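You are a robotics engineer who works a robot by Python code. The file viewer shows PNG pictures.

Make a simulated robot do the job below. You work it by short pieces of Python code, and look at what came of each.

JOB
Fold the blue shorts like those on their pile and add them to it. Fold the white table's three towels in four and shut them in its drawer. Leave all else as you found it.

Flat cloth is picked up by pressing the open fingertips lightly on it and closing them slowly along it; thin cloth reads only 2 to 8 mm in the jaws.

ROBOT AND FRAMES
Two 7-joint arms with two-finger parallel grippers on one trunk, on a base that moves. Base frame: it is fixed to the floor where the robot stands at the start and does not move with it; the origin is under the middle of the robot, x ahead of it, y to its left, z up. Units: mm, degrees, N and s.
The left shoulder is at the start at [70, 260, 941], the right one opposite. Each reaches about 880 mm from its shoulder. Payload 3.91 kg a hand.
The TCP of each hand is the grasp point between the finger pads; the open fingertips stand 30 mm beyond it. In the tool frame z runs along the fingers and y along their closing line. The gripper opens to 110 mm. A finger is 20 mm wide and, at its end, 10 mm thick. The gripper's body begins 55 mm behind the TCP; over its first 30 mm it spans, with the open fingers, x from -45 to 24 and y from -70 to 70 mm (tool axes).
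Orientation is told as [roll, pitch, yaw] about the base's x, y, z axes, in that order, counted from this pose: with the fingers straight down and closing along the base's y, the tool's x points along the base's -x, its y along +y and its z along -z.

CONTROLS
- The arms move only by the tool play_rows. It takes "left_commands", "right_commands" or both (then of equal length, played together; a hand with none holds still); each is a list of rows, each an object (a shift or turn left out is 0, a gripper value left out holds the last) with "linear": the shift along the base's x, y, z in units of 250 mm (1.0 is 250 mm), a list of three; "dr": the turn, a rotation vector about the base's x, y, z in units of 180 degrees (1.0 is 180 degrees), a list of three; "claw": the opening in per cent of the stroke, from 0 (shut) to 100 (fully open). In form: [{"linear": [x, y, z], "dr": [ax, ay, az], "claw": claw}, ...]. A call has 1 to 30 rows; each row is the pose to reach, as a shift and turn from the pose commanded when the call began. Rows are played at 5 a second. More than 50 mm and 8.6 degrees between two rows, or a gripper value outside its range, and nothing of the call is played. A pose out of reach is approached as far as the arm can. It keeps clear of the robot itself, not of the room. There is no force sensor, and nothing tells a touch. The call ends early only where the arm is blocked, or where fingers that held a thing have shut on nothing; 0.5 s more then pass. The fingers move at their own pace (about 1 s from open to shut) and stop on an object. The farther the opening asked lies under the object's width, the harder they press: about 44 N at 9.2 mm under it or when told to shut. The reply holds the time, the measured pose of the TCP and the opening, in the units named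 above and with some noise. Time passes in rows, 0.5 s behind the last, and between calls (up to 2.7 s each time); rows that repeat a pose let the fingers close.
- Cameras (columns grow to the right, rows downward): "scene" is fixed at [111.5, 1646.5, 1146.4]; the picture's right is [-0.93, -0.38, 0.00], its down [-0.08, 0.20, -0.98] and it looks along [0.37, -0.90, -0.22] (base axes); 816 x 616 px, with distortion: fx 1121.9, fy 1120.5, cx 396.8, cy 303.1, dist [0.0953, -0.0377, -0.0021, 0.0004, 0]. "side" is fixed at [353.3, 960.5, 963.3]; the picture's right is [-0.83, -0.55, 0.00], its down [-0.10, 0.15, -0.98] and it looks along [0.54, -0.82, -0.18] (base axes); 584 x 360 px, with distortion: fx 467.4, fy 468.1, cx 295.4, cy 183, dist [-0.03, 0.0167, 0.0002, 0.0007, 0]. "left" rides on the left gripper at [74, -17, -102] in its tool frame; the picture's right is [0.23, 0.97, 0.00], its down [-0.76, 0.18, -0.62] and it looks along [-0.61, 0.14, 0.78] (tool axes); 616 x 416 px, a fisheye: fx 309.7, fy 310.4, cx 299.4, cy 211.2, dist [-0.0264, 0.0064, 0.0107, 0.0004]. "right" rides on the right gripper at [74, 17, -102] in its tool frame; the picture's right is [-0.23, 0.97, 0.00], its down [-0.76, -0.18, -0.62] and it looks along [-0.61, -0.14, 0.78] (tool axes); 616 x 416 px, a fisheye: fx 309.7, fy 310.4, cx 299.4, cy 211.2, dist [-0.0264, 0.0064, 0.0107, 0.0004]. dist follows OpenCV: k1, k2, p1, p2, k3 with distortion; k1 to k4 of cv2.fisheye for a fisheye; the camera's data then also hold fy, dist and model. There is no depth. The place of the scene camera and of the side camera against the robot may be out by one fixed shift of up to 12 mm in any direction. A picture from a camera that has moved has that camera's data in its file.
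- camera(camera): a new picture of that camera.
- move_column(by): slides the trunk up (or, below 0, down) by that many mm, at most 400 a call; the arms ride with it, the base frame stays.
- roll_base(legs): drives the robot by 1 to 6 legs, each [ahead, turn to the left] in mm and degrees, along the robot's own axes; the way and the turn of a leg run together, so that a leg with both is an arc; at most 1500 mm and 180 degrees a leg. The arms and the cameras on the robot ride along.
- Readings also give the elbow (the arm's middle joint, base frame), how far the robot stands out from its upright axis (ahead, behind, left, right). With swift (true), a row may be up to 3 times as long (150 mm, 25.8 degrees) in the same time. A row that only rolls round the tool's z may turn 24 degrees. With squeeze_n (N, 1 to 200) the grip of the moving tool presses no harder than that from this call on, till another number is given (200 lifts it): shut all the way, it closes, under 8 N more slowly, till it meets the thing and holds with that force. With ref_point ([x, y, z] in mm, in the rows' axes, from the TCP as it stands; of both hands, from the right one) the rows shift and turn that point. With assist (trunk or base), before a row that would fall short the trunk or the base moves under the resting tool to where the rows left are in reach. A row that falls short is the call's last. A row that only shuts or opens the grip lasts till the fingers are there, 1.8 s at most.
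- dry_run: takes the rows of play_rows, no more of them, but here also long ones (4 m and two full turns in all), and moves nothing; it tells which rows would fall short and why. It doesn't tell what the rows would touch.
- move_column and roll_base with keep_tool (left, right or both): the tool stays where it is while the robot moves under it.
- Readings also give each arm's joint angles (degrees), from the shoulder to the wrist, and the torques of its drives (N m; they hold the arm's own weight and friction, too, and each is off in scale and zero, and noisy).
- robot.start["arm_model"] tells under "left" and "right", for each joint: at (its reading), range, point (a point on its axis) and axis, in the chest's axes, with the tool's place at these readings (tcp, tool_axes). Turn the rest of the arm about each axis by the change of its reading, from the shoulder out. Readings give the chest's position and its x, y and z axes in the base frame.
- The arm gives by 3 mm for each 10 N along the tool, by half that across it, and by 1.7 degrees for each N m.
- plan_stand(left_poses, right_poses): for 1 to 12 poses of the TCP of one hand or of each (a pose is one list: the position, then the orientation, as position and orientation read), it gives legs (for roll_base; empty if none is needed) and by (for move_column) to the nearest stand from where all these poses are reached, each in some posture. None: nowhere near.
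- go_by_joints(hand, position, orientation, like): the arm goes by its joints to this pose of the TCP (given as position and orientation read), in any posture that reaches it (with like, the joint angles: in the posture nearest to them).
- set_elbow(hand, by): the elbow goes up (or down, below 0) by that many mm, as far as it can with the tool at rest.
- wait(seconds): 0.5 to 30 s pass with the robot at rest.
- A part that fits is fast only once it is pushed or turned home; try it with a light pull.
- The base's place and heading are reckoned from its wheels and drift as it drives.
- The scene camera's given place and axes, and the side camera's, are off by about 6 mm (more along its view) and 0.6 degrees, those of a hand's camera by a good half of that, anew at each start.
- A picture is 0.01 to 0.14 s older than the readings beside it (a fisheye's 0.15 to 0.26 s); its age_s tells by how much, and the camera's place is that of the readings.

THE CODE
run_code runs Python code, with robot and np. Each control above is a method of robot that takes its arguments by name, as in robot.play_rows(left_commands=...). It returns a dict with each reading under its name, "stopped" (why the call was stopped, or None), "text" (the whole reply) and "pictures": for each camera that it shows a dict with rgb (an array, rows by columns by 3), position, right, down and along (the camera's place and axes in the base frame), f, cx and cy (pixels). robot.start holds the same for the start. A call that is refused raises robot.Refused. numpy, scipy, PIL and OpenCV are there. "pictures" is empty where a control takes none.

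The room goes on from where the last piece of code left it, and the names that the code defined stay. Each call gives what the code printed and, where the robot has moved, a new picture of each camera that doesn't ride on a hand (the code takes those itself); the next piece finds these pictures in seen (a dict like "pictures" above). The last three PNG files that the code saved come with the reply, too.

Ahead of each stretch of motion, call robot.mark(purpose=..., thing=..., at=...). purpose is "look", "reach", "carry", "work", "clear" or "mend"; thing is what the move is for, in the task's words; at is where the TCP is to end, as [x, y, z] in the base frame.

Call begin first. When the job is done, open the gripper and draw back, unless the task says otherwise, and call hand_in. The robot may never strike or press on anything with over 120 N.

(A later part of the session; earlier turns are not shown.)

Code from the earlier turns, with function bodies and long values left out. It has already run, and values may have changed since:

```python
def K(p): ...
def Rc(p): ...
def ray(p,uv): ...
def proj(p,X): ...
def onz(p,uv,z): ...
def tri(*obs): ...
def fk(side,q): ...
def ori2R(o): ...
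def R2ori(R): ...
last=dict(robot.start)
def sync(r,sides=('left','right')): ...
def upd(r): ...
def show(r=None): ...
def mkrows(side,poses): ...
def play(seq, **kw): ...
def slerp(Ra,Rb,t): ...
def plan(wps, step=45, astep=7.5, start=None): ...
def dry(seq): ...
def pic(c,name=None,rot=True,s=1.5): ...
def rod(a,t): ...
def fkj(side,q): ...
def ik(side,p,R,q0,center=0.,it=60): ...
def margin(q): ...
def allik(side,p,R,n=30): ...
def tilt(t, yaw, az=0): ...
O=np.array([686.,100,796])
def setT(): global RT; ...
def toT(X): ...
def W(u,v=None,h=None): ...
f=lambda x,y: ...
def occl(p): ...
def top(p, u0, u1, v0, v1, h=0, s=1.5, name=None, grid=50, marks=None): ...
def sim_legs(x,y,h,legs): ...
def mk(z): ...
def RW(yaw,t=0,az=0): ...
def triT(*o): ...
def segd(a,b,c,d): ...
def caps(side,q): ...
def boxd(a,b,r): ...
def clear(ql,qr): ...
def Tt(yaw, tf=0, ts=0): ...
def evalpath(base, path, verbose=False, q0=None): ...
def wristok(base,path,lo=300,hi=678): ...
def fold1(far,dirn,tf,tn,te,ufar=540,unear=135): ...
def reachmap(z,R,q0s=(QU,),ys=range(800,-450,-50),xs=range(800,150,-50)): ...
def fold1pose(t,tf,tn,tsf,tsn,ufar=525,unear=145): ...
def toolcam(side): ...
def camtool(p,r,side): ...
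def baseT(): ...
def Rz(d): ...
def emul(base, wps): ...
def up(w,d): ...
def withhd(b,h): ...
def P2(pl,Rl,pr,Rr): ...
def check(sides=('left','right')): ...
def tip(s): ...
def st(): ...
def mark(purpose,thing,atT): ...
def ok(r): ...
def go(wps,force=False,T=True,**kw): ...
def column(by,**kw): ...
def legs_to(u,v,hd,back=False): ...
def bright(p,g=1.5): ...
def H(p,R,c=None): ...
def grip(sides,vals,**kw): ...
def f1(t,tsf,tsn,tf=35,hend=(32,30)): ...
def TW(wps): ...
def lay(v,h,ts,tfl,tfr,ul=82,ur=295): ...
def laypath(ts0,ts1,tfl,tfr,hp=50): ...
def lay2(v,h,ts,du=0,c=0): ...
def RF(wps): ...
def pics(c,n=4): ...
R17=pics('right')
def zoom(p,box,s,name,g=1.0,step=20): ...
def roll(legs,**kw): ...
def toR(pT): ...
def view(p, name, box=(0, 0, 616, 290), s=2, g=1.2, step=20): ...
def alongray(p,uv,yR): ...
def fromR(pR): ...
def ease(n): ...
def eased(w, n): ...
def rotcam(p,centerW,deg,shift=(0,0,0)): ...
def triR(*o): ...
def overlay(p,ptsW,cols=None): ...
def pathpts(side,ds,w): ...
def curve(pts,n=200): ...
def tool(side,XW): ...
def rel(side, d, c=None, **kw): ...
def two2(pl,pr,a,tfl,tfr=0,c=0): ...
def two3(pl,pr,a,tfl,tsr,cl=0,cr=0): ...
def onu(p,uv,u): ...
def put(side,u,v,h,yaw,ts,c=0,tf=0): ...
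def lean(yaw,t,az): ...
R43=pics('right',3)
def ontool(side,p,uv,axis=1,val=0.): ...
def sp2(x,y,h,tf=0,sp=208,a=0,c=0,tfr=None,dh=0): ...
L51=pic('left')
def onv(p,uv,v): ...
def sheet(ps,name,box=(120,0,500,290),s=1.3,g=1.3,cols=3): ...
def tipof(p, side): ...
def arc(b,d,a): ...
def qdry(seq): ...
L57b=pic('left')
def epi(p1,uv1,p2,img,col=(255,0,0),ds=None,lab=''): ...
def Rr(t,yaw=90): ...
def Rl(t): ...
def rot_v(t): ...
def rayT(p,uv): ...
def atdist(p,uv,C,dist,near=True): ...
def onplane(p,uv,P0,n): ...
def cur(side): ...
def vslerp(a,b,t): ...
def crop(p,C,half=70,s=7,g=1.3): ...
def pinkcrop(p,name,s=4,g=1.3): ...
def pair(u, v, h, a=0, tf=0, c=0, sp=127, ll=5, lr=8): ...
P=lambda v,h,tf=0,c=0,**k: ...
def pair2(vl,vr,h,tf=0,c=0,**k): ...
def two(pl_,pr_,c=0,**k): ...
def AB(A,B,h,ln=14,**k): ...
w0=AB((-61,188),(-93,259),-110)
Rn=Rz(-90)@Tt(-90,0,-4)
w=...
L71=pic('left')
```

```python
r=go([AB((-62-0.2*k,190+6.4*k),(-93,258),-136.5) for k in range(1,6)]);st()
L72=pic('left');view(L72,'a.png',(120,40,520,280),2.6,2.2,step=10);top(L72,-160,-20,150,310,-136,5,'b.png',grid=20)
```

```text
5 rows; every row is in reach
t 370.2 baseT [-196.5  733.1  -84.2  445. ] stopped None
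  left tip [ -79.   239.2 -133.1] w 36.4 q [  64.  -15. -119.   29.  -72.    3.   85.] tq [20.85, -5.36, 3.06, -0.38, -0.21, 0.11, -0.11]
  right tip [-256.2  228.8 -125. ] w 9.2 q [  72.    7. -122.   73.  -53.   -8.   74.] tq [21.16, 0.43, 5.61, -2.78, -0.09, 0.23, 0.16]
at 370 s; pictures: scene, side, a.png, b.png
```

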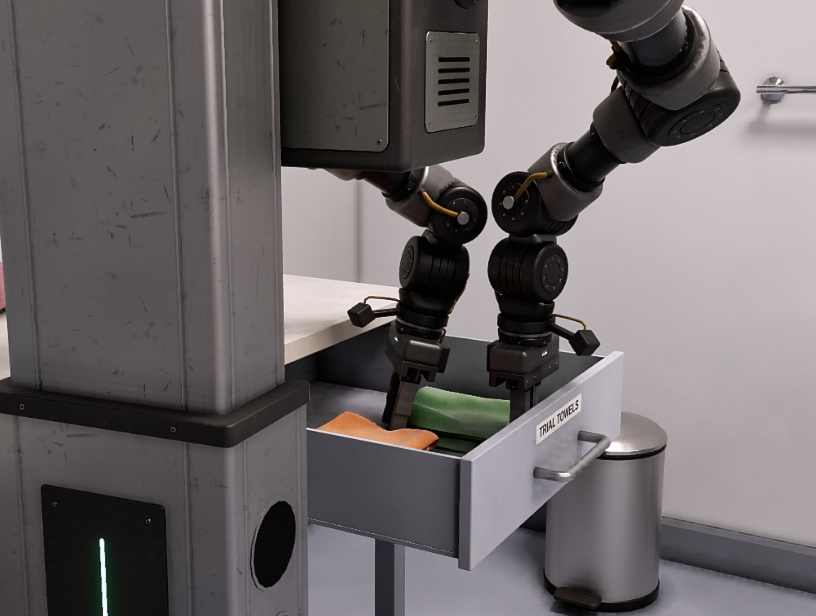

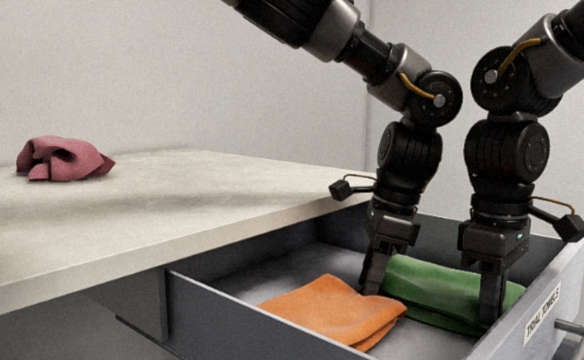

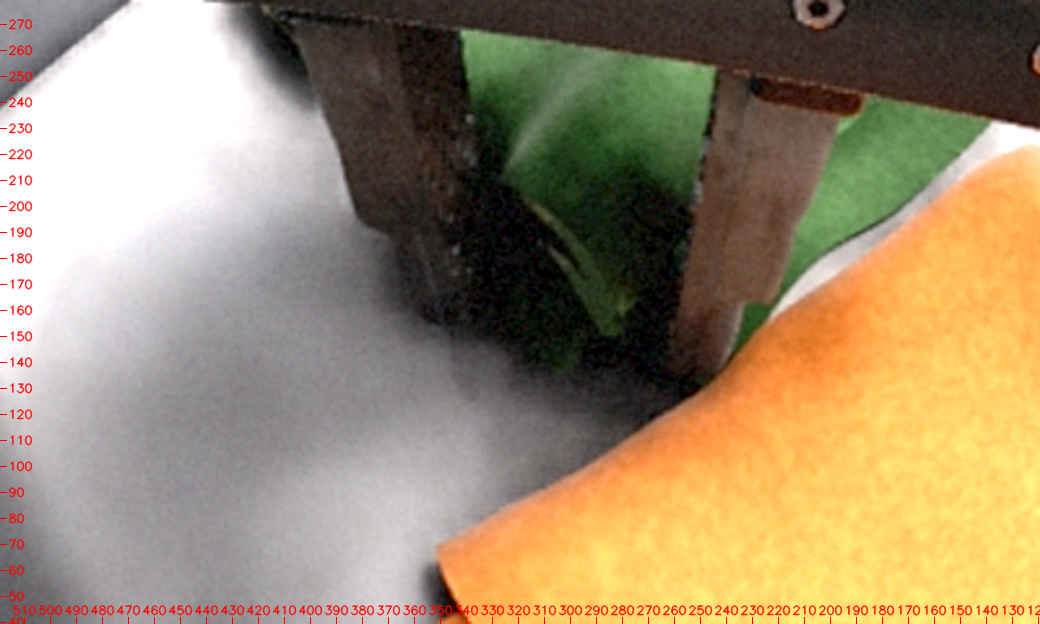

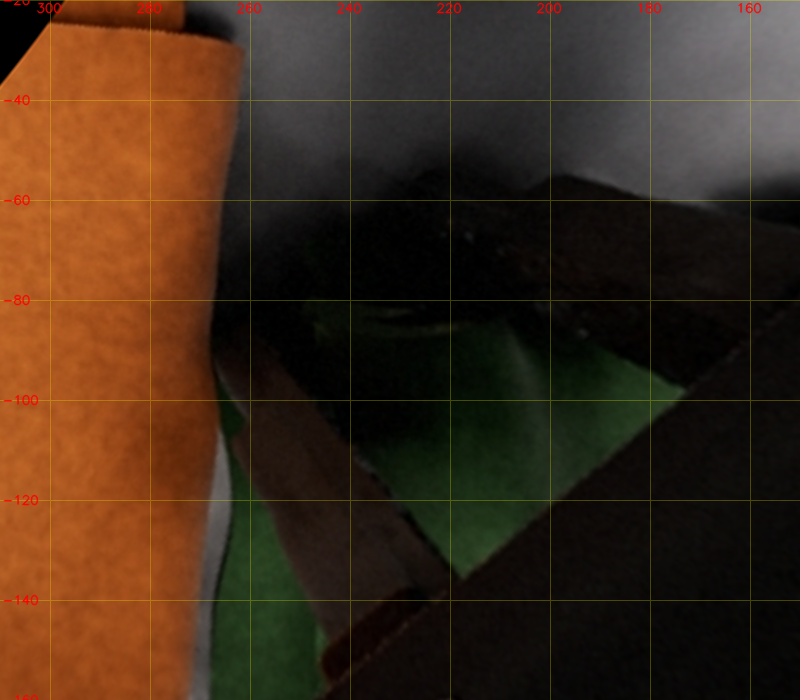

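```python
tL,RL=cur('left')
w=[{'left':H(tL+[0,0,25],RL,38),'right':H([-256,229,-103],Rz(-90)@Tt(90),8),'step':13},{'left':H([-95,215,-40],Tt(-165)@rod(np.array([0,1.,0]),np.radians(5)),55),'right':H([-262,225,-30],Rz(-90)@Tt(90),20),'step':30}]
mark('clear','green towel',[-95,215,-10])
r=go(w);st()
L73=pic('left');R73=pic('right');view(L73,'a.png',(120,0,520,260),2.6,1.8,step=10);top(L73,-310,-10,70,310,-128,3,'b.png',grid=20)
```

```text
6 rows; every row is in reach
t 372.3 baseT [-196.5  732.3  -84.2  444.7] stopped None
  left tip [-94.8 215.5 -39.6] w 60.4 q [  77.   -2. -110.   65.  -72.   -5.   78.] tq [28.14, -3.32, 6.76, -0.27, -0.22, -0.17, -0.16]
  right tip [-262.7  225.6  -29.5] w 22.3 q [  82.   12. -117.   88.  -61.   -6.   82.] tq [23.63, 0.6, 7.36, -3.14, -0.05, 0.07, 0.13]
at 372 s; pictures: scene, side, a.png, b.png
```

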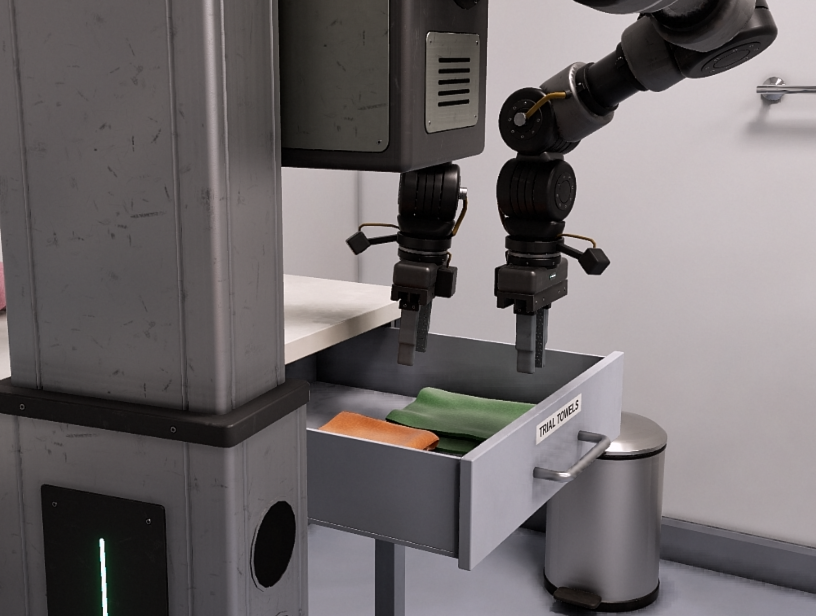

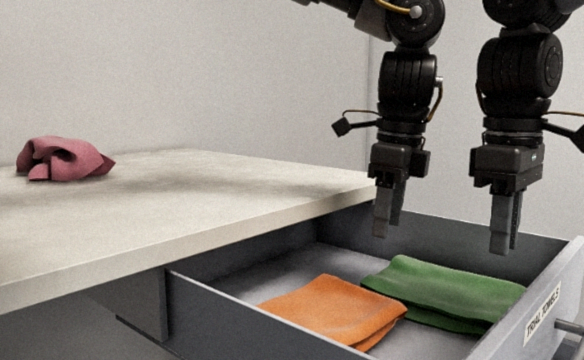

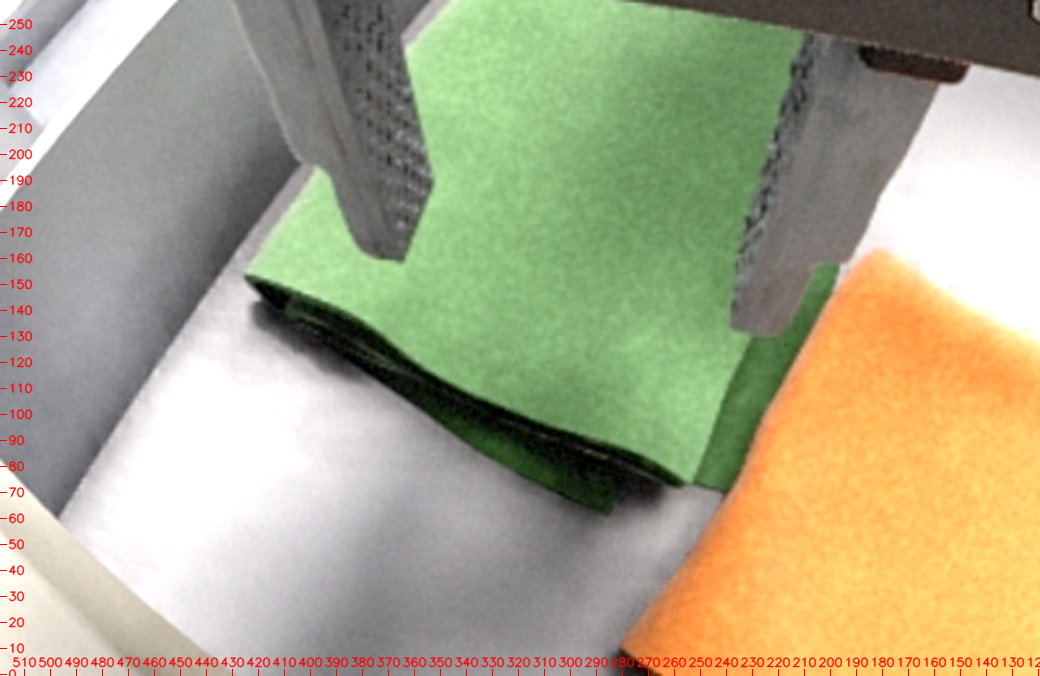

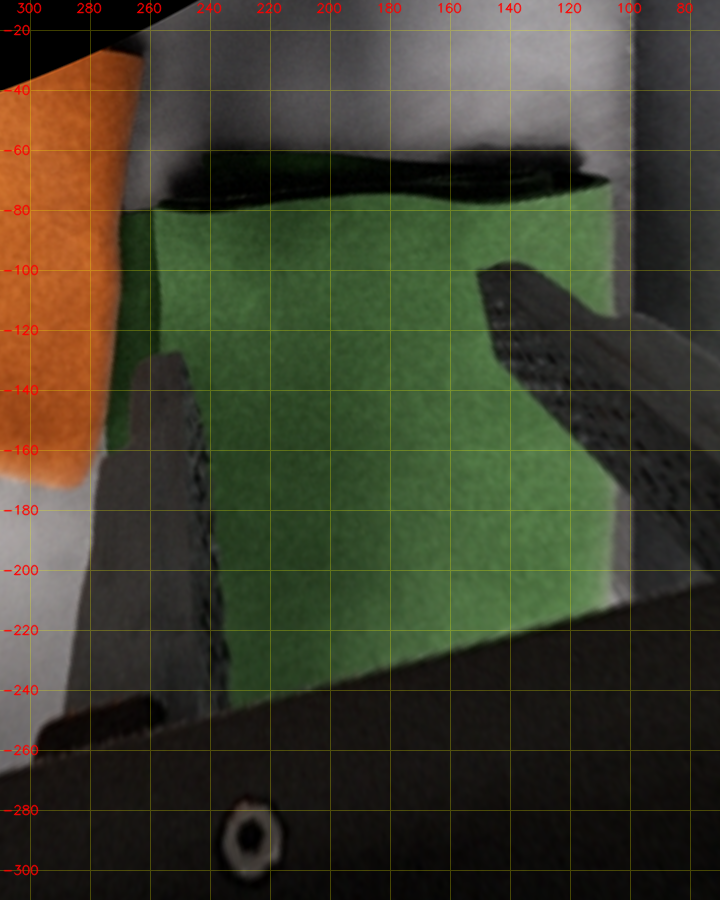

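```python
D73=seen['side'];S73=seen['scene']
zoom(D73,(250,230,550,360),3.6,'a.png',1.7,step=20);zoom(D73,(5,120,135,195),8,'b.png',1.6,step=10);view(R73,'c.png',(100,0,500,280),2.5,1.3)
Dz=[robot.camera(camera='side')['pictures']['side']['rgb'].astype(float) for i in range(6)]
Dm=dict(D73);Dm['rgb']=np.clip(np.mean(Dz,0),0,255).astype(np.uint8);zoom(Dm,(5,120,135,195),8,'b.png',1.7,step=10)
```

```text
at 372 s; pictures: a.png, c.png, b.png
```

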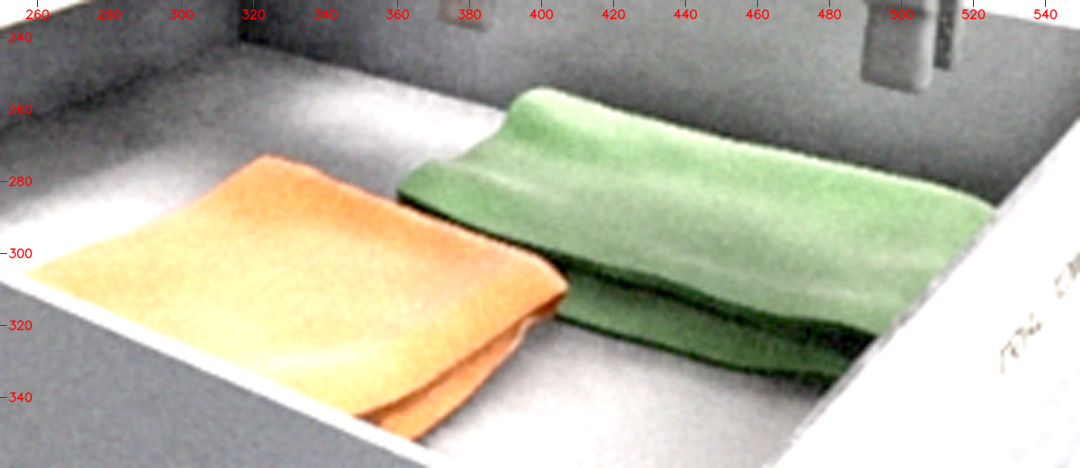

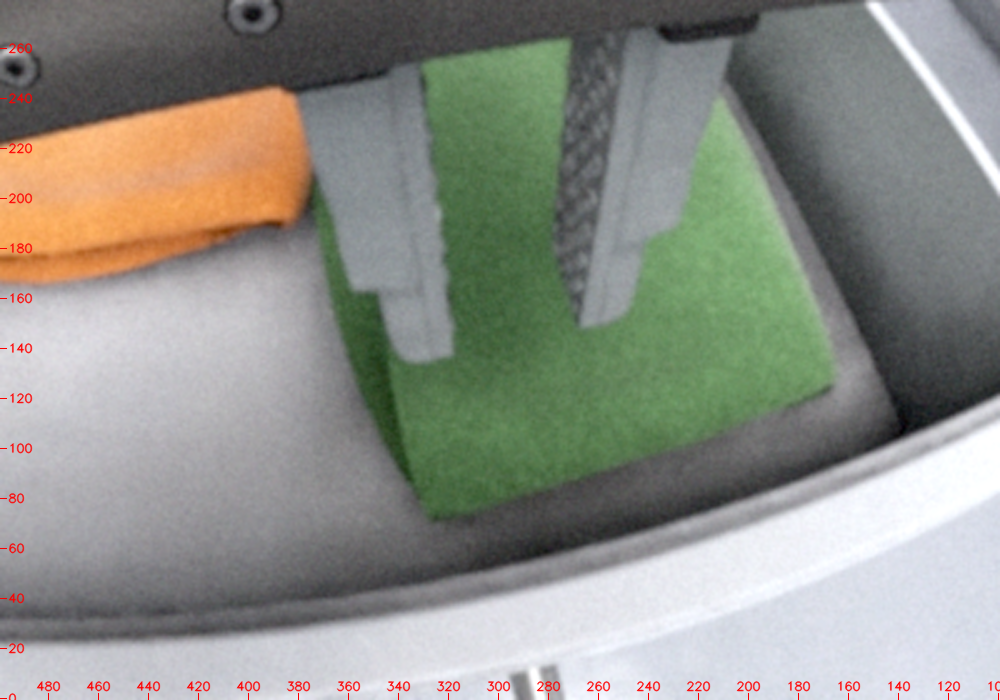

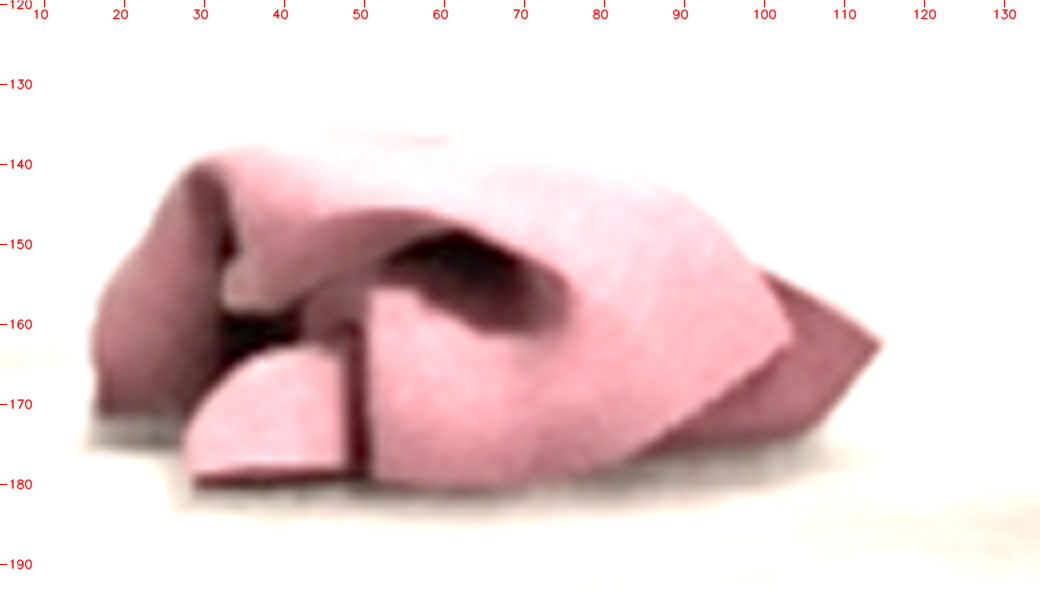

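```python
print(triT((L51,(361,221)),(L57b,(365.5,91))),triT((L51,(361,221)),(Dm,(114.5,162.5))),triT((L57b,(365.5,91)),(Dm,(114.5,162.5))))
print(triT((R17,(175,147)),(L51,(361,221))),triT((R43,(89,226)),(L51,(361,221))))
b0=baseT()
def Rp(yaw,ln,sd=0): return Tt(yaw)@rod(np.array([0,1.,0]),np.radians(-ln))@rod(np.array([1.,0,0]),np.radians(sd))
print(Rp(30,15).round(2))
up=RF([{'right':H([560,-120,60],Tt(80),25),'left':H([520,120,90],Tt(-85,0,-10),45)},{'right':H([600,-130,170],Tt(62),25),'left':H([480,235,330],Tt(-90,0,-55),45)}])
for d,a in ((0,56),(0,62),(40,56),(40,62),(70,62)):
    B=arc(b0,d,a)
    for ln in (0,20):
        seq=plan(TW(up)+emul(B,[{'right':H([385,355,90],Rp(30,ln),25)},{'right':H([412,372,5],Rp(30,ln),25)}]),step=100,astep=15)
        print(d,a,np.round(B),ln,len(seq['right']),qdry(seq)[:150])
```

```text
(array([397.5, 373.1,  24.5]), [0.4, 0.4]) (array([387.2, 402.2,  46.4]), [1.9, 2.9]) (array([385.4, 408.7,  41.5]), [0.9, 1.4])
(array([415.1, 359.1,  17.1]), [7.2, 3.9]) (array([408.9, 366.4,  22.2]), [5.1, 2.8])
[[-0.8 -0.5  0.2]
 [-0.5  0.9  0.1]
 [-0.3  0.  -1. ]]
0 56 [-196.  732.  -28.  445.] 0 9 right hand would fall short: row 8, 9 (row 8: joint 3 at its end (1 is at the shoulder); short by 14.0 mm and 0.0 degrees; the last pose is in reach w
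0 56 [-196.  732.  -28.  445.] 20 9 every row is in reach
0 62 [-196.  732.  -22.  445.] 0 9 right hand would fall short: row 9 (row 9: joint 3 at its end (1 is at the shoulder); short by 46.0 mm and 0.0 degrees; another posture of the arm rea
0 62 [-196.  732.  -22.  445.] 20 9 every row is in reach
40 56 [-175.  700.  -28.  445.] 0 9 right hand would fall short: row 9 (row 9: joint 3 at its end (1 is at the shoulder); short by 56.0 mm and 0.0 degrees; another posture of the arm rea
40 56 [-175.  700.  -28.  445.] 20 9 every row is in reach
40 62 [-174.  702.  -22.  445.] 0 8 every row is in reach
40 62 [-174.  702.  -22.  445.] 20 9 every row is in reach
70 62 [-157.  679.  -22.  445.] 0 8 every row is in reach
70 62 [-157.  679.  -22.  445.] 20 9 every row is in reach
at 372 s; pictures: scene, side
```

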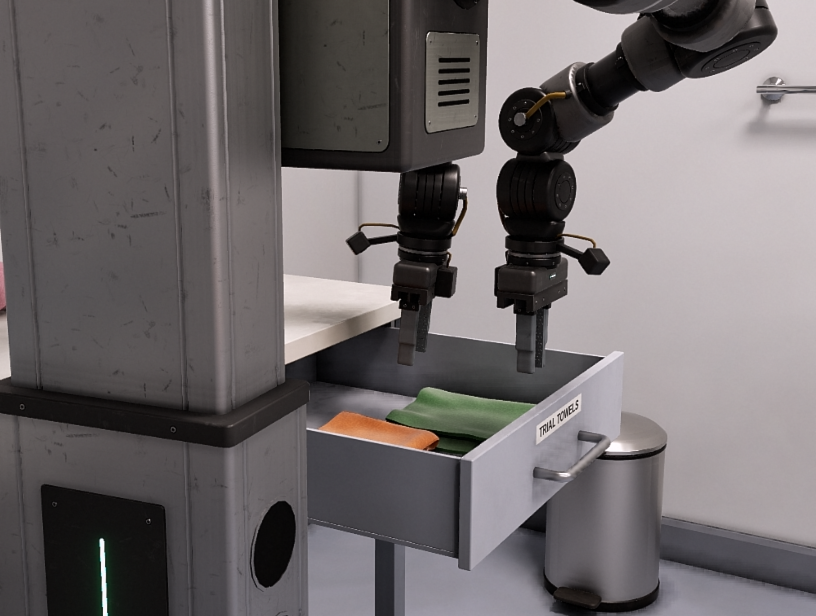

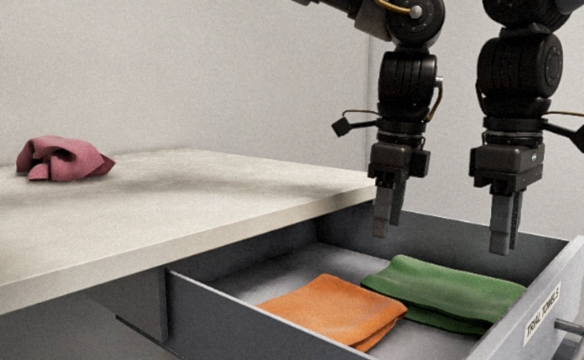

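```python
up=[{'right':H([-262,200,40],Rz(-90)@Tt(86),24),'left':H([-100,230,60],Tt(-168),50),'step':35}]+RF([{'right':H([660,-125,130],Rp(55,30),25),'left':H([480,235,330],Tt(-90,0,-55),45),'step':42}])
mark('reach','pink towel',[336,332,156])
r=go(up)
r=roll([(0,59.5)]);st()
L74=pic('left');R74=pic('right');view(R74,'a.png',(150,60,450,280),3.4,1.3,step=10);view(L74,'b.png',(150,0,500,200),3,1.3,step=10)
```

```text
11 rows; every row is in reach
t 379.7 baseT [-196.1  732.4  -25.6  448.2] stopped None
  left tip [338.3 737.5 330. ] w 49.4 q [ 98.  66. -88. 111. -49.  40.  65.] tq [19.57, -2.63, 9.71, -0.73, 1.81, 0.22, -0.21]
  right tip [345.4 335.4 131.3] w 26.3 q [  89.   28. -101.   83.  -49.    0.   90.] tq [25.78, 1.06, 9.45, -3.53, 0.99, 0.06, 0.13]
at 380 s; pictures: scene, side, a.png, b.png
```

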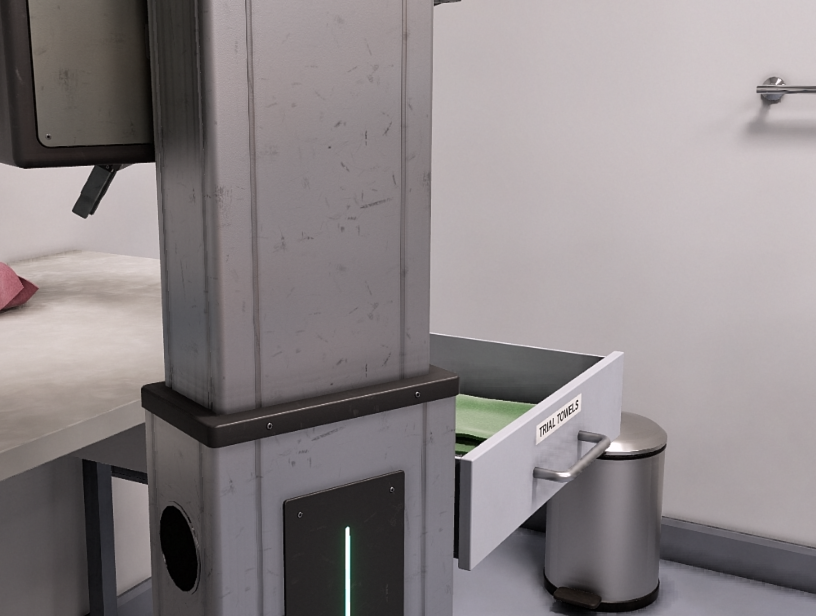

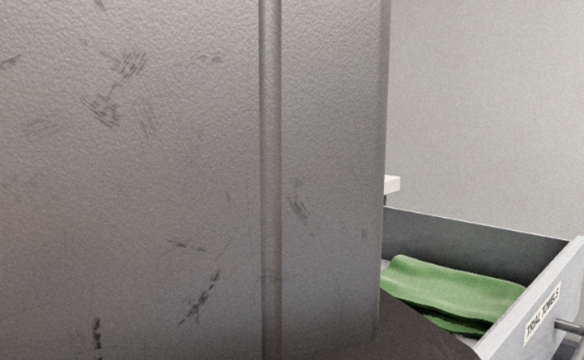

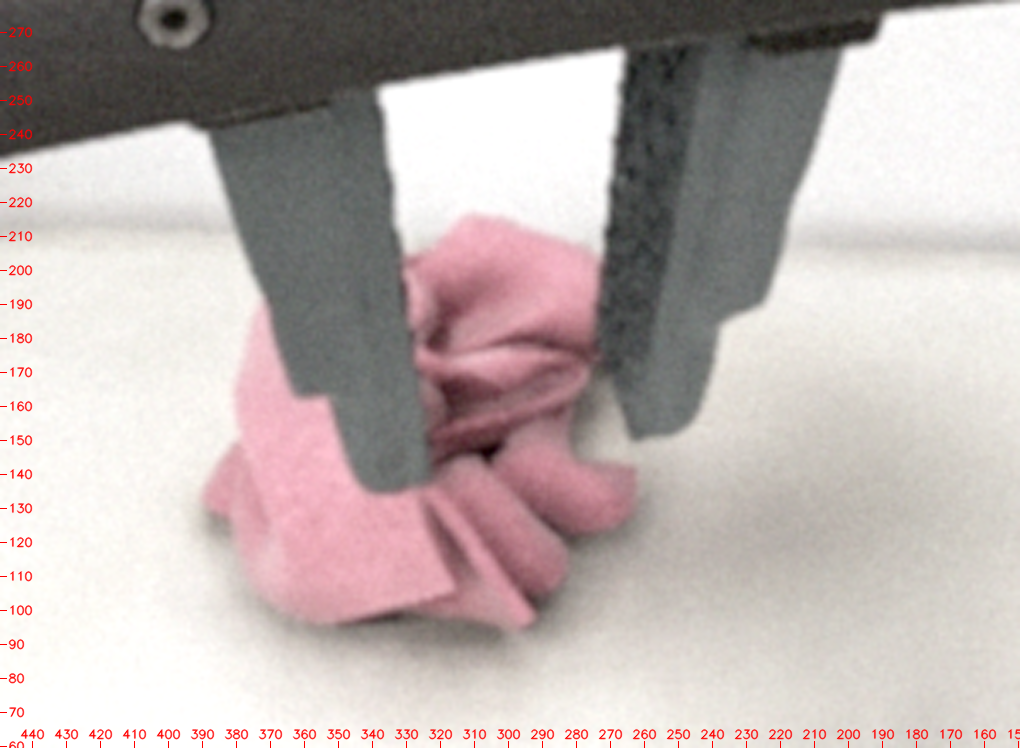

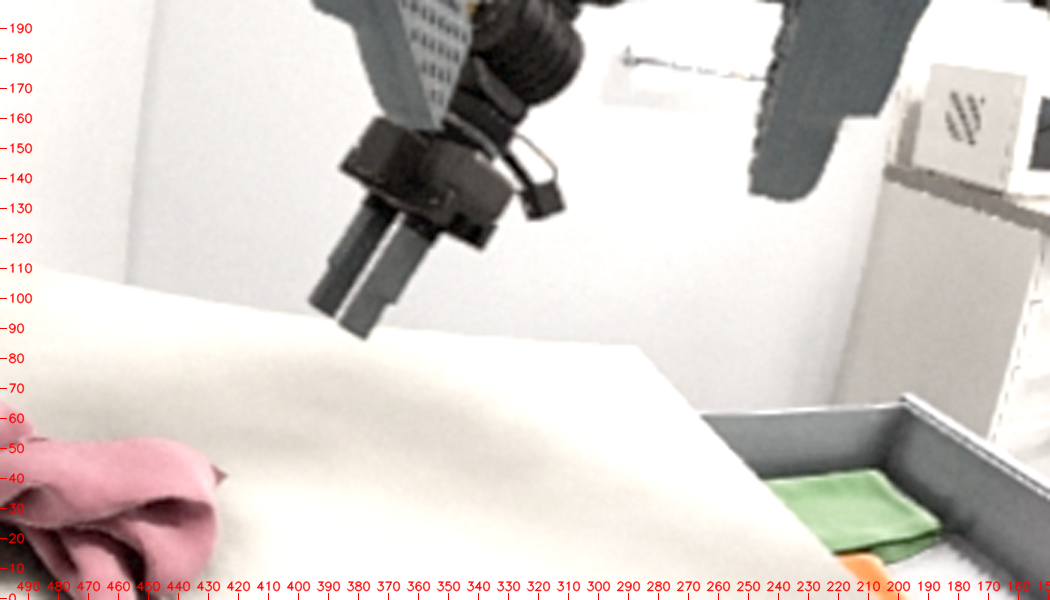

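```python
def avg(c,n=5):
    ps=[robot.camera(camera=c)['pictures'][c] for i in range(n)];q=dict(ps[0]);q['rgb']=np.clip(np.mean([p['rgb'].astype(float) for p in ps],0),0,255).astype(np.uint8);return q
R74=avg('right');S74=avg('scene');L74=avg('left')
view(R74,'a.png',(270,80,380,160),9,1.0,step=10);zoom(S74,(0,250,70,320),11,'b.png',1.5,step=10);view(L74,'c.png',(405,0,485,65),11,1.1,step=10)
print(proj(S74,W(tip('right'))))
```

```text
[111.2 208.6]
at 380 s; pictures: a.png, b.png, c.png
```

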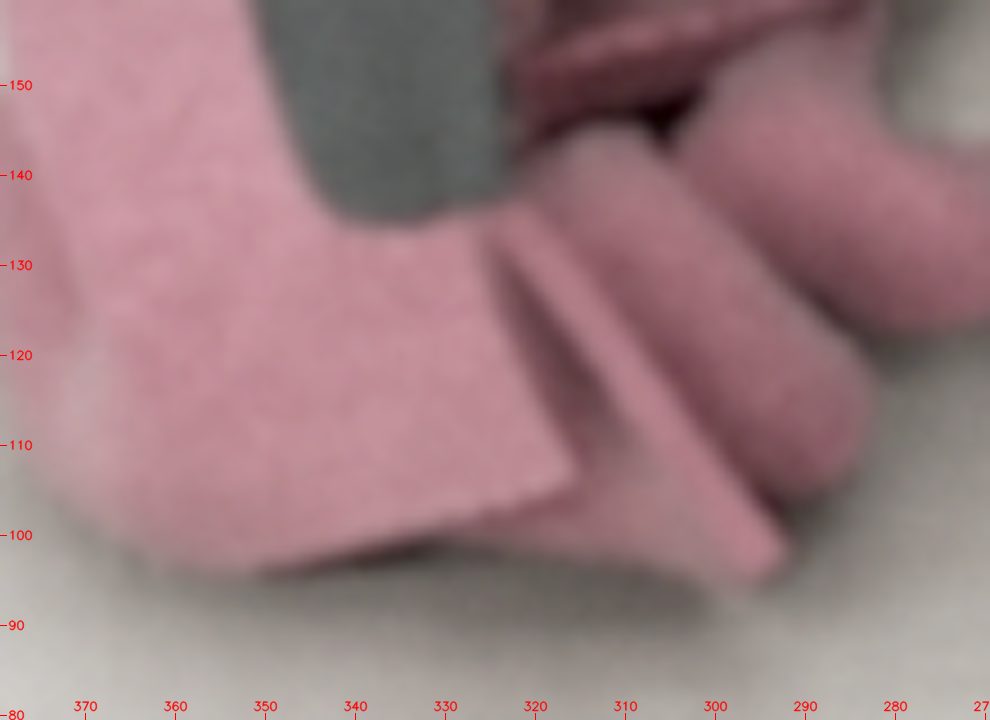

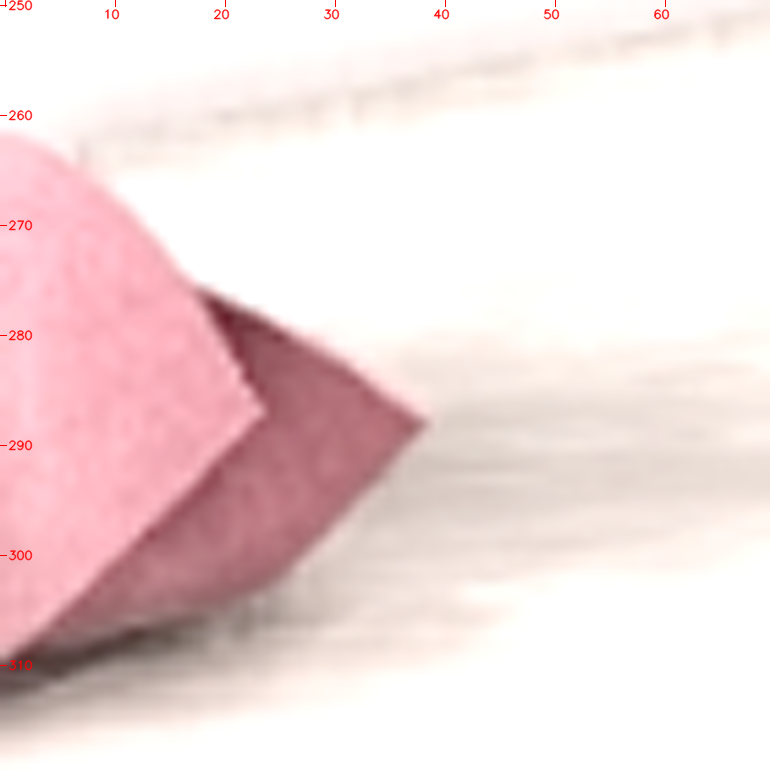

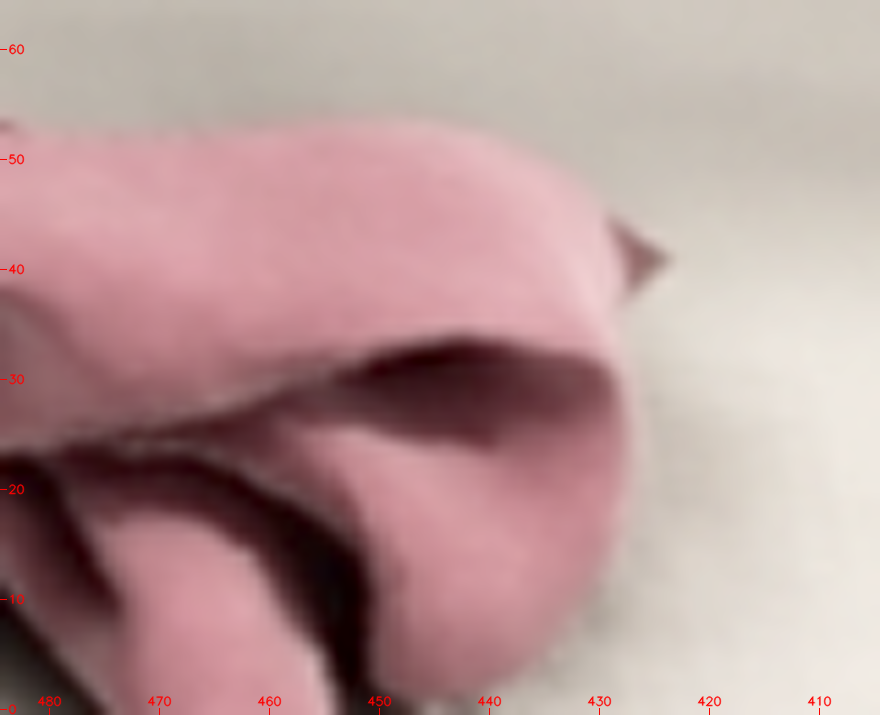

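```python
C2,e=tri((R74,(293.5,97)),(L74,(423.5,41)));print('C2',toT(C2).round(),e)
off=proj(S74,C2).ravel()-[38.3,288];print(off)
S=lambda x,y:(S74,(x+off[0],y+off[1]))
C1,e=triT((R74,(316,105.5)),S(23.5,287));print('C1',C1,e)
def oncurve(p,uv,q,pts):
    best=None
    for a,b in zip(pts[:-1],pts[1:]):
        for t in np.linspace(0,1,21):
            m=np.array(a)*(1-t)+np.array(b)*t;X,e=tri((p,uv),(q,tuple(m+off)))
            if best is None or sum(e)<best[0]: best=(sum(e),toT(X).round(),m.round(1))
    return best
for uv in ((321,119),(326,133)): print('band up',oncurve(R74,uv,S74,[(23.5,287),(17,275.5),(10,268),(0,261.5)]))
for uv in ((328,101.5),(340,99)): print('band low',oncurve(R74,uv,S74,[(23.5,287),(0,309.5)]))
for uv in ((303,108),(311,120)): print('flap up',oncurve(R74,uv,S74,[(38.3,288),(30,282),(17,275.5),(5,271)]))
for uv in ((305,96),(315,98)): print('flap low',oncurve(R74,uv,S74,[(38.3,288),(25,302),(15,306),(3,309)]))
print(toT(R74['position']))
```

```text
C2 [403. 364.  23.] [4.6, 2.2]
[31.7 -2.3]
C1 [410.1 384.3  27.2] [0.5, 0.4]
band up (0.2, array([414., 389.,  40.]), array([ 18.3, 277.8]))
band up (0.2, array([419., 394.,  51.]), array([ 12.1, 270.2]))
band low (0.2, array([401., 392.,  29.]), array([ 23.5, 287. ]))
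band low (0.5, array([393., 399.,  32.]), array([ 23.5, 287. ]))
flap up (0.1, array([411., 372.,  32.]), array([ 29.4, 281.7]))
flap up (0.30000000000000004, array([418., 381.,  39.]), array([ 20.9, 277.4]))
flap low (0.1, array([430., 385.,  -2.]), array([ 14.4, 306.2]))
flap low (0.2, array([431., 396.,  -3.]), array([  7.8, 307.8]))
[223.9 286.2 208.7]
at 380 s; pictures: none, as the robot has not moved
```

```python
print(toT(onz(R74,[[305,96],[315,98],[328,101],[350,96.5],[290,105]],O[2]+3)).round())
C2T=toT(C2);az=48;dv_=np.array([np.cos(np.radians(az)),np.sin(np.radians(az)),0])
Rq=Rp(az,45);G2=C2T+25*dv_+[0,0,-9]
pre=[{'right':H(G2-58*Rq[:,2],Rq,20),'step':25}]
print(qdry(plan(TW(pre+[{'right':H(G2,Rq,20)}]))))
mark('reach','pink towel',G2-30*Rq[:,2])
r=go(pre);st()
R75=avg('right',3);L75=avg('left',3)
view(overlay(R75,*pathpts('right',(34,58),last['right_gripper_width'])),'a.png',(210,40,390,200),5,1.0,step=10);view(L75,'b.png',(370,0,480,90),9,1.1,step=10)
```

```text
[[424. 382.   3.]
 [425. 393.   3.]
 [426. 407.   3.]
 [415. 426.   3.]
 [440. 372.   3.]]
every row is in reach
4 rows; every row is in reach
t 380.9 baseT [-195.4  732.2  -25.6  448.2] stopped None
  left tip [338.9 737.4 329.7] w 49.4 q [ 98.  66. -88. 111. -49.  40.  65.] tq [18.89, -3.49, 9.62, -1.58, 1.84, 0.27, -0.26]
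  right tip [393.  352.3  53.9] w 22.4 q [  76.   21. -102.   56.  -31.   25.   61.] tq [26.86, 2.31, 8.06, -3.34, 1.25, 0.4, 0.17]
at 381 s; pictures: scene, side, a.png, b.png
```

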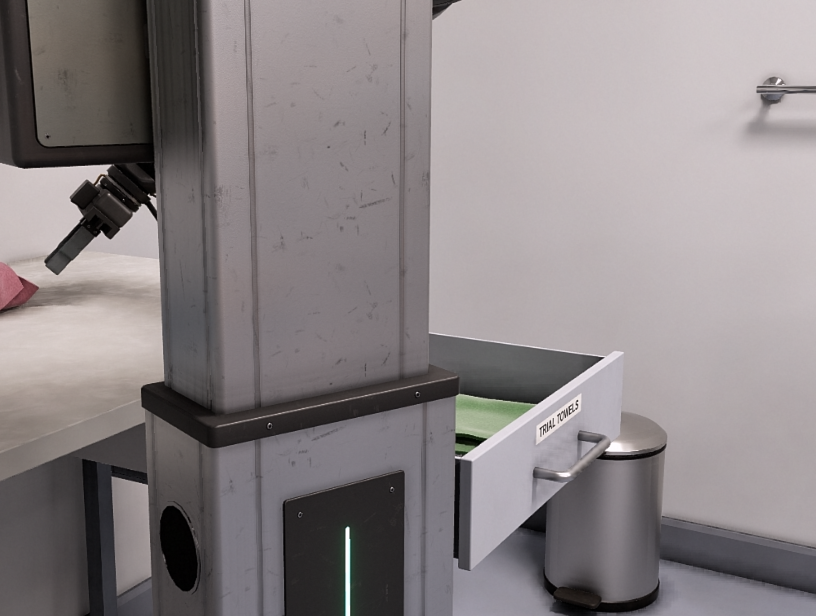

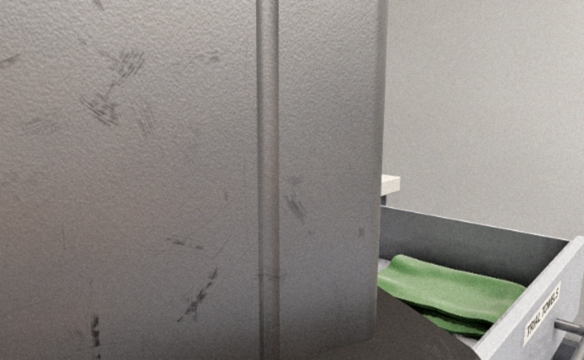

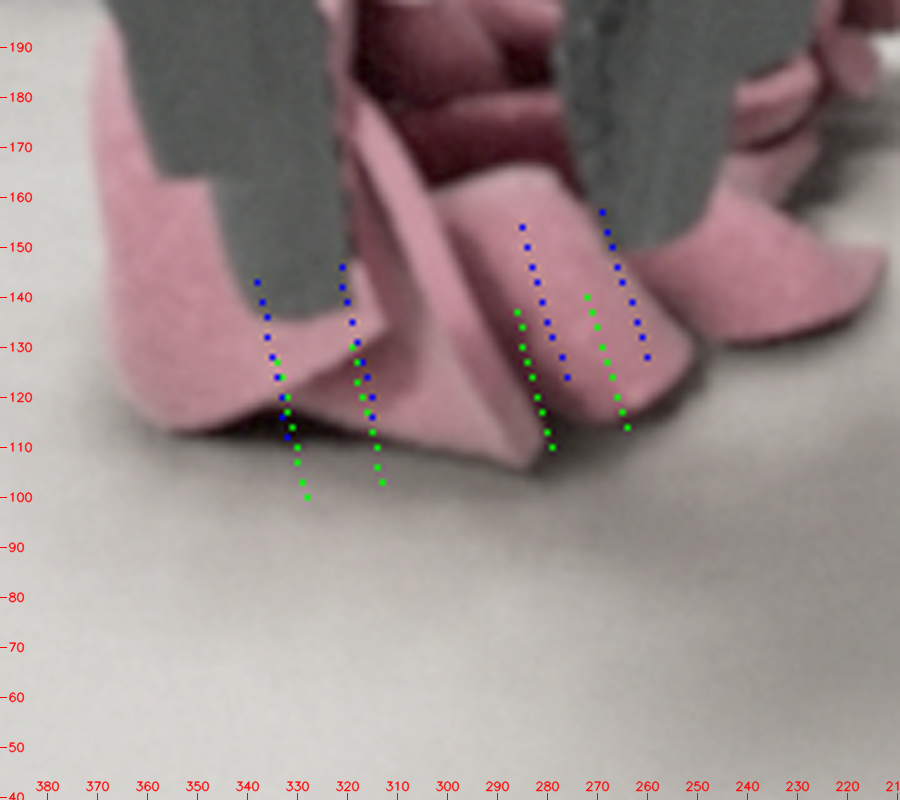

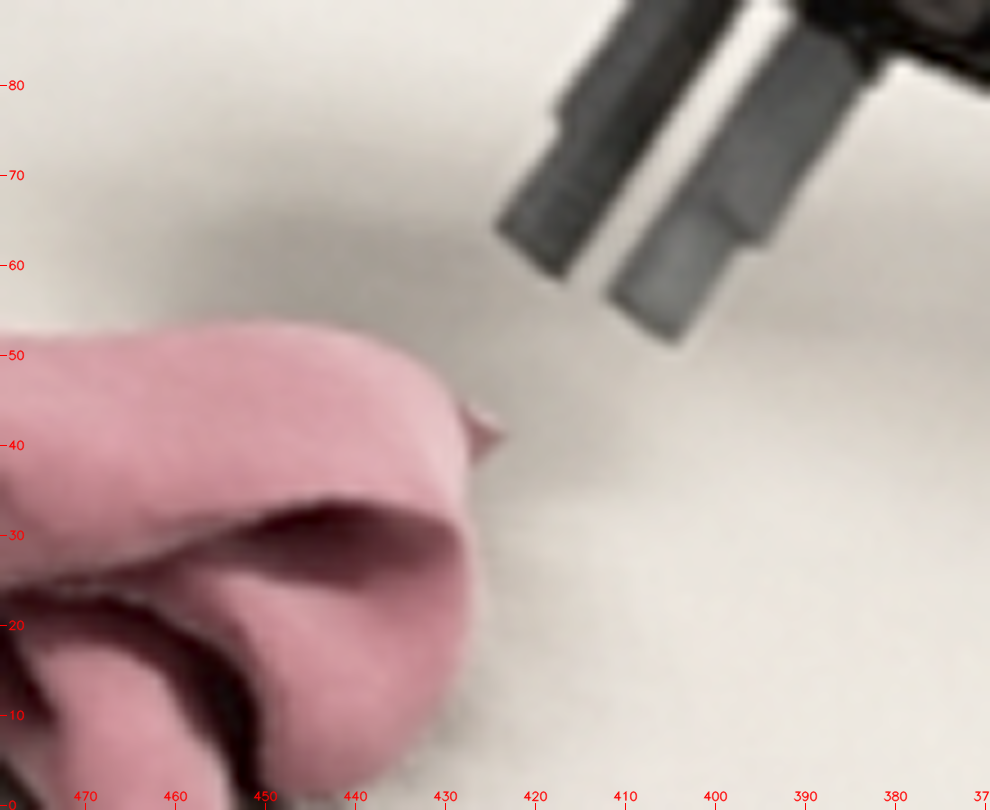

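```python
for nm,a,b in (('C2',(293.5,97),(283,108)),('C1',(316,105.5),(312.5,134))):
    X,e=tri((R74,a),(R75,b));print(nm,tool('right',X).round(1),toT(X).round(),e)
X,e=tri((R74,(293.5,97)),(R75,(283,108)),(L75,(423.5,41)));print(tool('right',X).round(1),toT(X).round(),e)
X,e=tri((R75,(283,108)),(L75,(423.5,41)));print(tool('right',X).round(1),toT(X).round(),e)
Pw=np.array(last['right_position']);Rw=ori2R(last['right_orientation']);w_=last['right_gripper_width']
for x in(10,-10):
    for y in (-w_/2,w_/2): print(x,y,proj(R75,Pw+Rw@[x,y,30]).round(1),proj(L75,Pw+Rw@[x,y,30]).round(1))
# flap upper edge and lobe by both right pictures
def on2(p,uv,q,pts):
    best=None
    for a,b in zip(pts[:-1],pts[1:]):
        for t in np.linspace(0,1,41):
            m=np.array(a)*(1-t)+np.array(b)*t;X,e=tri((p,uv),(q,tuple(m)))
            if best is None or sum(e)<best[0]: best=(sum(e),tool('right',X).round(),toT(X).round(),m.round(1))
    return best
for uv in ((292,128),(301,147),(311,170)): print('flap',on2(R75,uv,R74,[(294,97),(311,120),(322,135)]))
print('lobe tip',toT(onz(R75,[[266,115],[251,130]],O[2]+6)).round(),[tool('right',X).round() for X in onz(R75,[[266,115],[251,130]],O[2]+6)])
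```

```text
C2 [ 9.8 -9.7 57.6] [423. 371.   6.] [1.9, 2.8]
C1 [-7.   7.2 47.7] [413. 386.  25.] [0.3, 0.5]
[14.4 -2.9 35.1] [405. 361.  19.] [6.6, 7.5, 2.1]
[19.8 -3.7 33.7] [402. 357.  16.] [2.7, 0.8]
10 -11.2 [271.8 151.1] [419.9  59. ]
10 11.2 [317.7 141.5] [411.5  54.1]
-10 -11.2 [282.5 184.7] [424.8  63.5]
-10 11.2 [325.5 176.4] [416.3  58.5]
flap (0.1, array([ 4., -3., 37.]), array([411., 367.,  25.]), array([297., 101.]))
flap (0.1, array([-10.,  -1.,  39.]), array([417., 377.,  33.]), array([306.8, 114.2]))
flap (0.0, array([-33.,   0.,  47.]), array([430., 395.,  43.]), array([321.2, 133.9]))
lobe tip [[432. 365.   6.]
 [456. 368.   6.]] [array([  8., -20.,  59.]), array([ -4., -37.,  72.])]
at 381 s; pictures: none, as the robot has not moved
```

```python
Rq=Rp(az,50);G2=np.array([420,377.5,11.5])
r=go([{'right':H(G2-34*Rq[:,2],Rq,17),'step':14},{'right':H(G2,Rq,17),'step':12}]);st()
R76=avg('right',3);L76=avg('left',3)
view(R76,'a.png',(210,80,390,240),5,1.1,step=10);view(L76,'b.png',(370,0,480,90),9,1.1,step=10)
```

```text
5 rows; every row is in reach
t 383.0 baseT [-196.1  732.3  -25.6  448.2] stopped None
  left tip [338.3 737.6 330. ] w 49.4 q [ 98.  66. -88. 111. -49.  40.  65.] tq [19.21, -2.58, 9.67, -0.77, 1.8, 0.22, -0.23]
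  right tip [420.6 375.8  10.6] w 19.4 q [  70.   13. -102.   40.  -24.   32.   57.] tq [27.5, 1.17, 6.3, -3.54, 1.22, 0.56, 0.1]
at 383 s; pictures: scene, side, a.png, b.png
```

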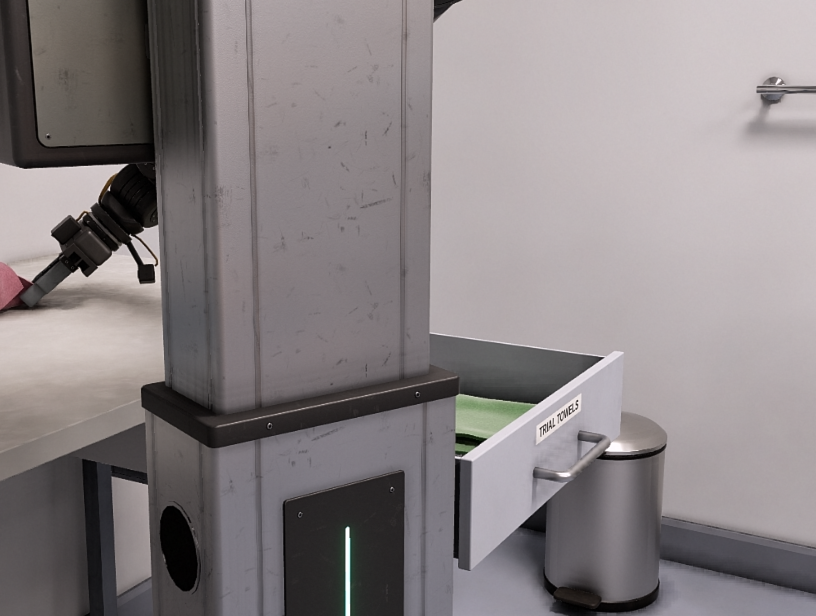

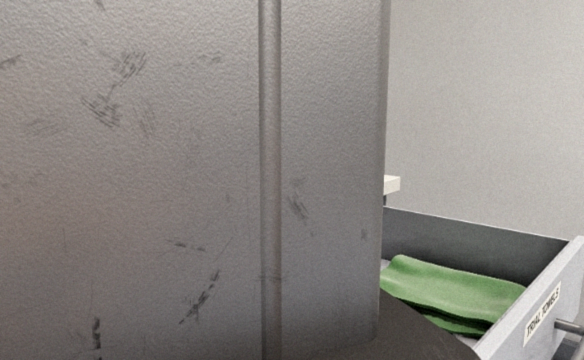

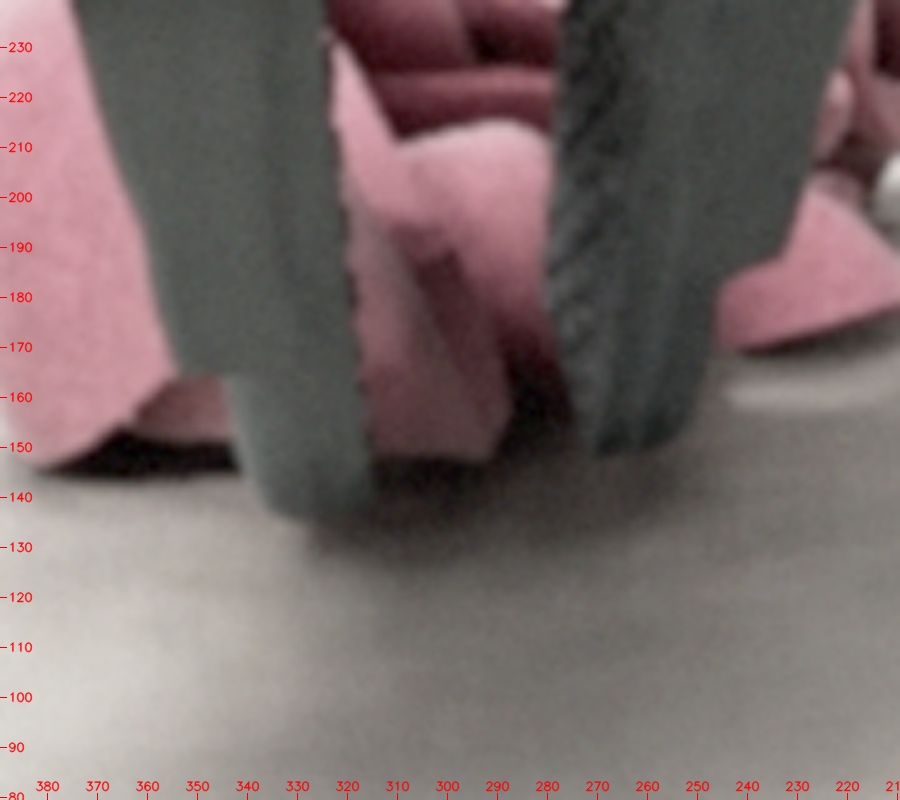

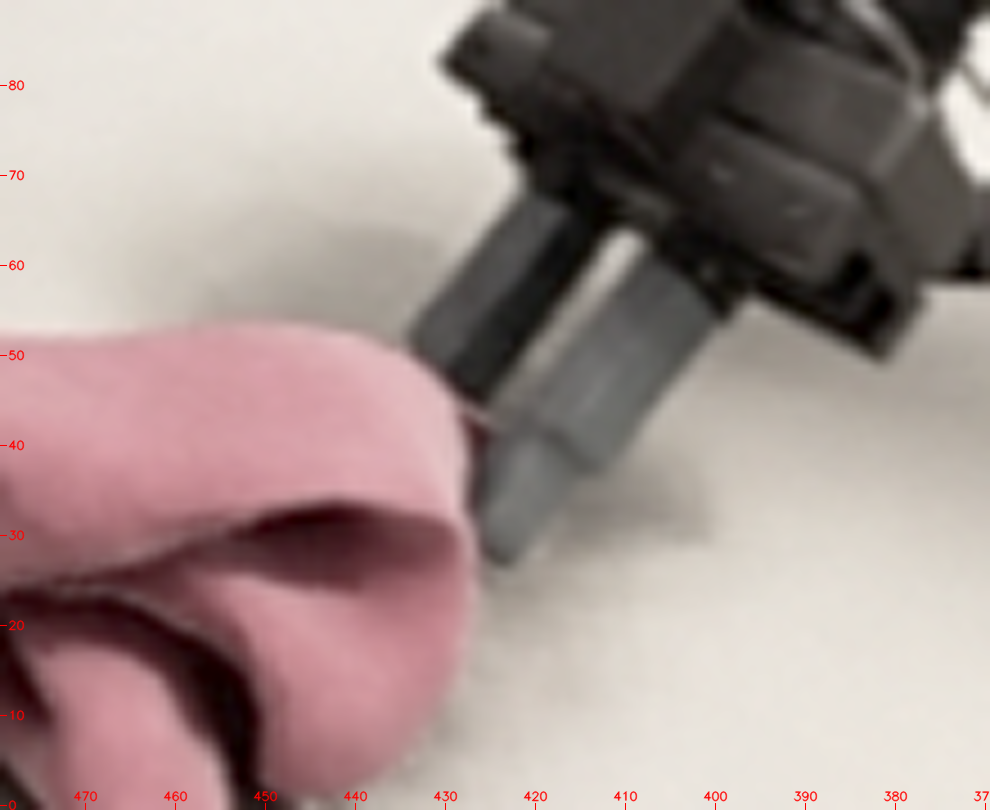

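```python
r=go([{'right':H(G2+5*dv_+[0,0,0.5],Rq,17)},{'right':(None,None,0)}]);st()
R77=avg('right',2);S77=avg('scene',2)
view(R77,'a.png',(210,80,390,240),5,1.3,step=10);zoom(S77,(0,250,70,320),11,'b.png',1.5,step=10)
```

```text
2 rows; every row is in reach
t 383.9 baseT [-196.2  732.1  -25.6  448.2] stopped None
  left tip [338.1 737.5 330.1] w 49.4 q [ 98.  66. -88. 111. -49.  40.  65.] tq [19.82, -2.39, 10.04, -0.42, 1.77, 0.15, -0.18]
  right tip [423.5 380.   11.3] w 2.8 q [  70.   12. -102.   39.  -24.   32.   57.] tq [27.07, 1.03, 6.36, -3.43, 1.28, 0.5, 0.11]
at 384 s; pictures: scene, side, a.png, b.png
```

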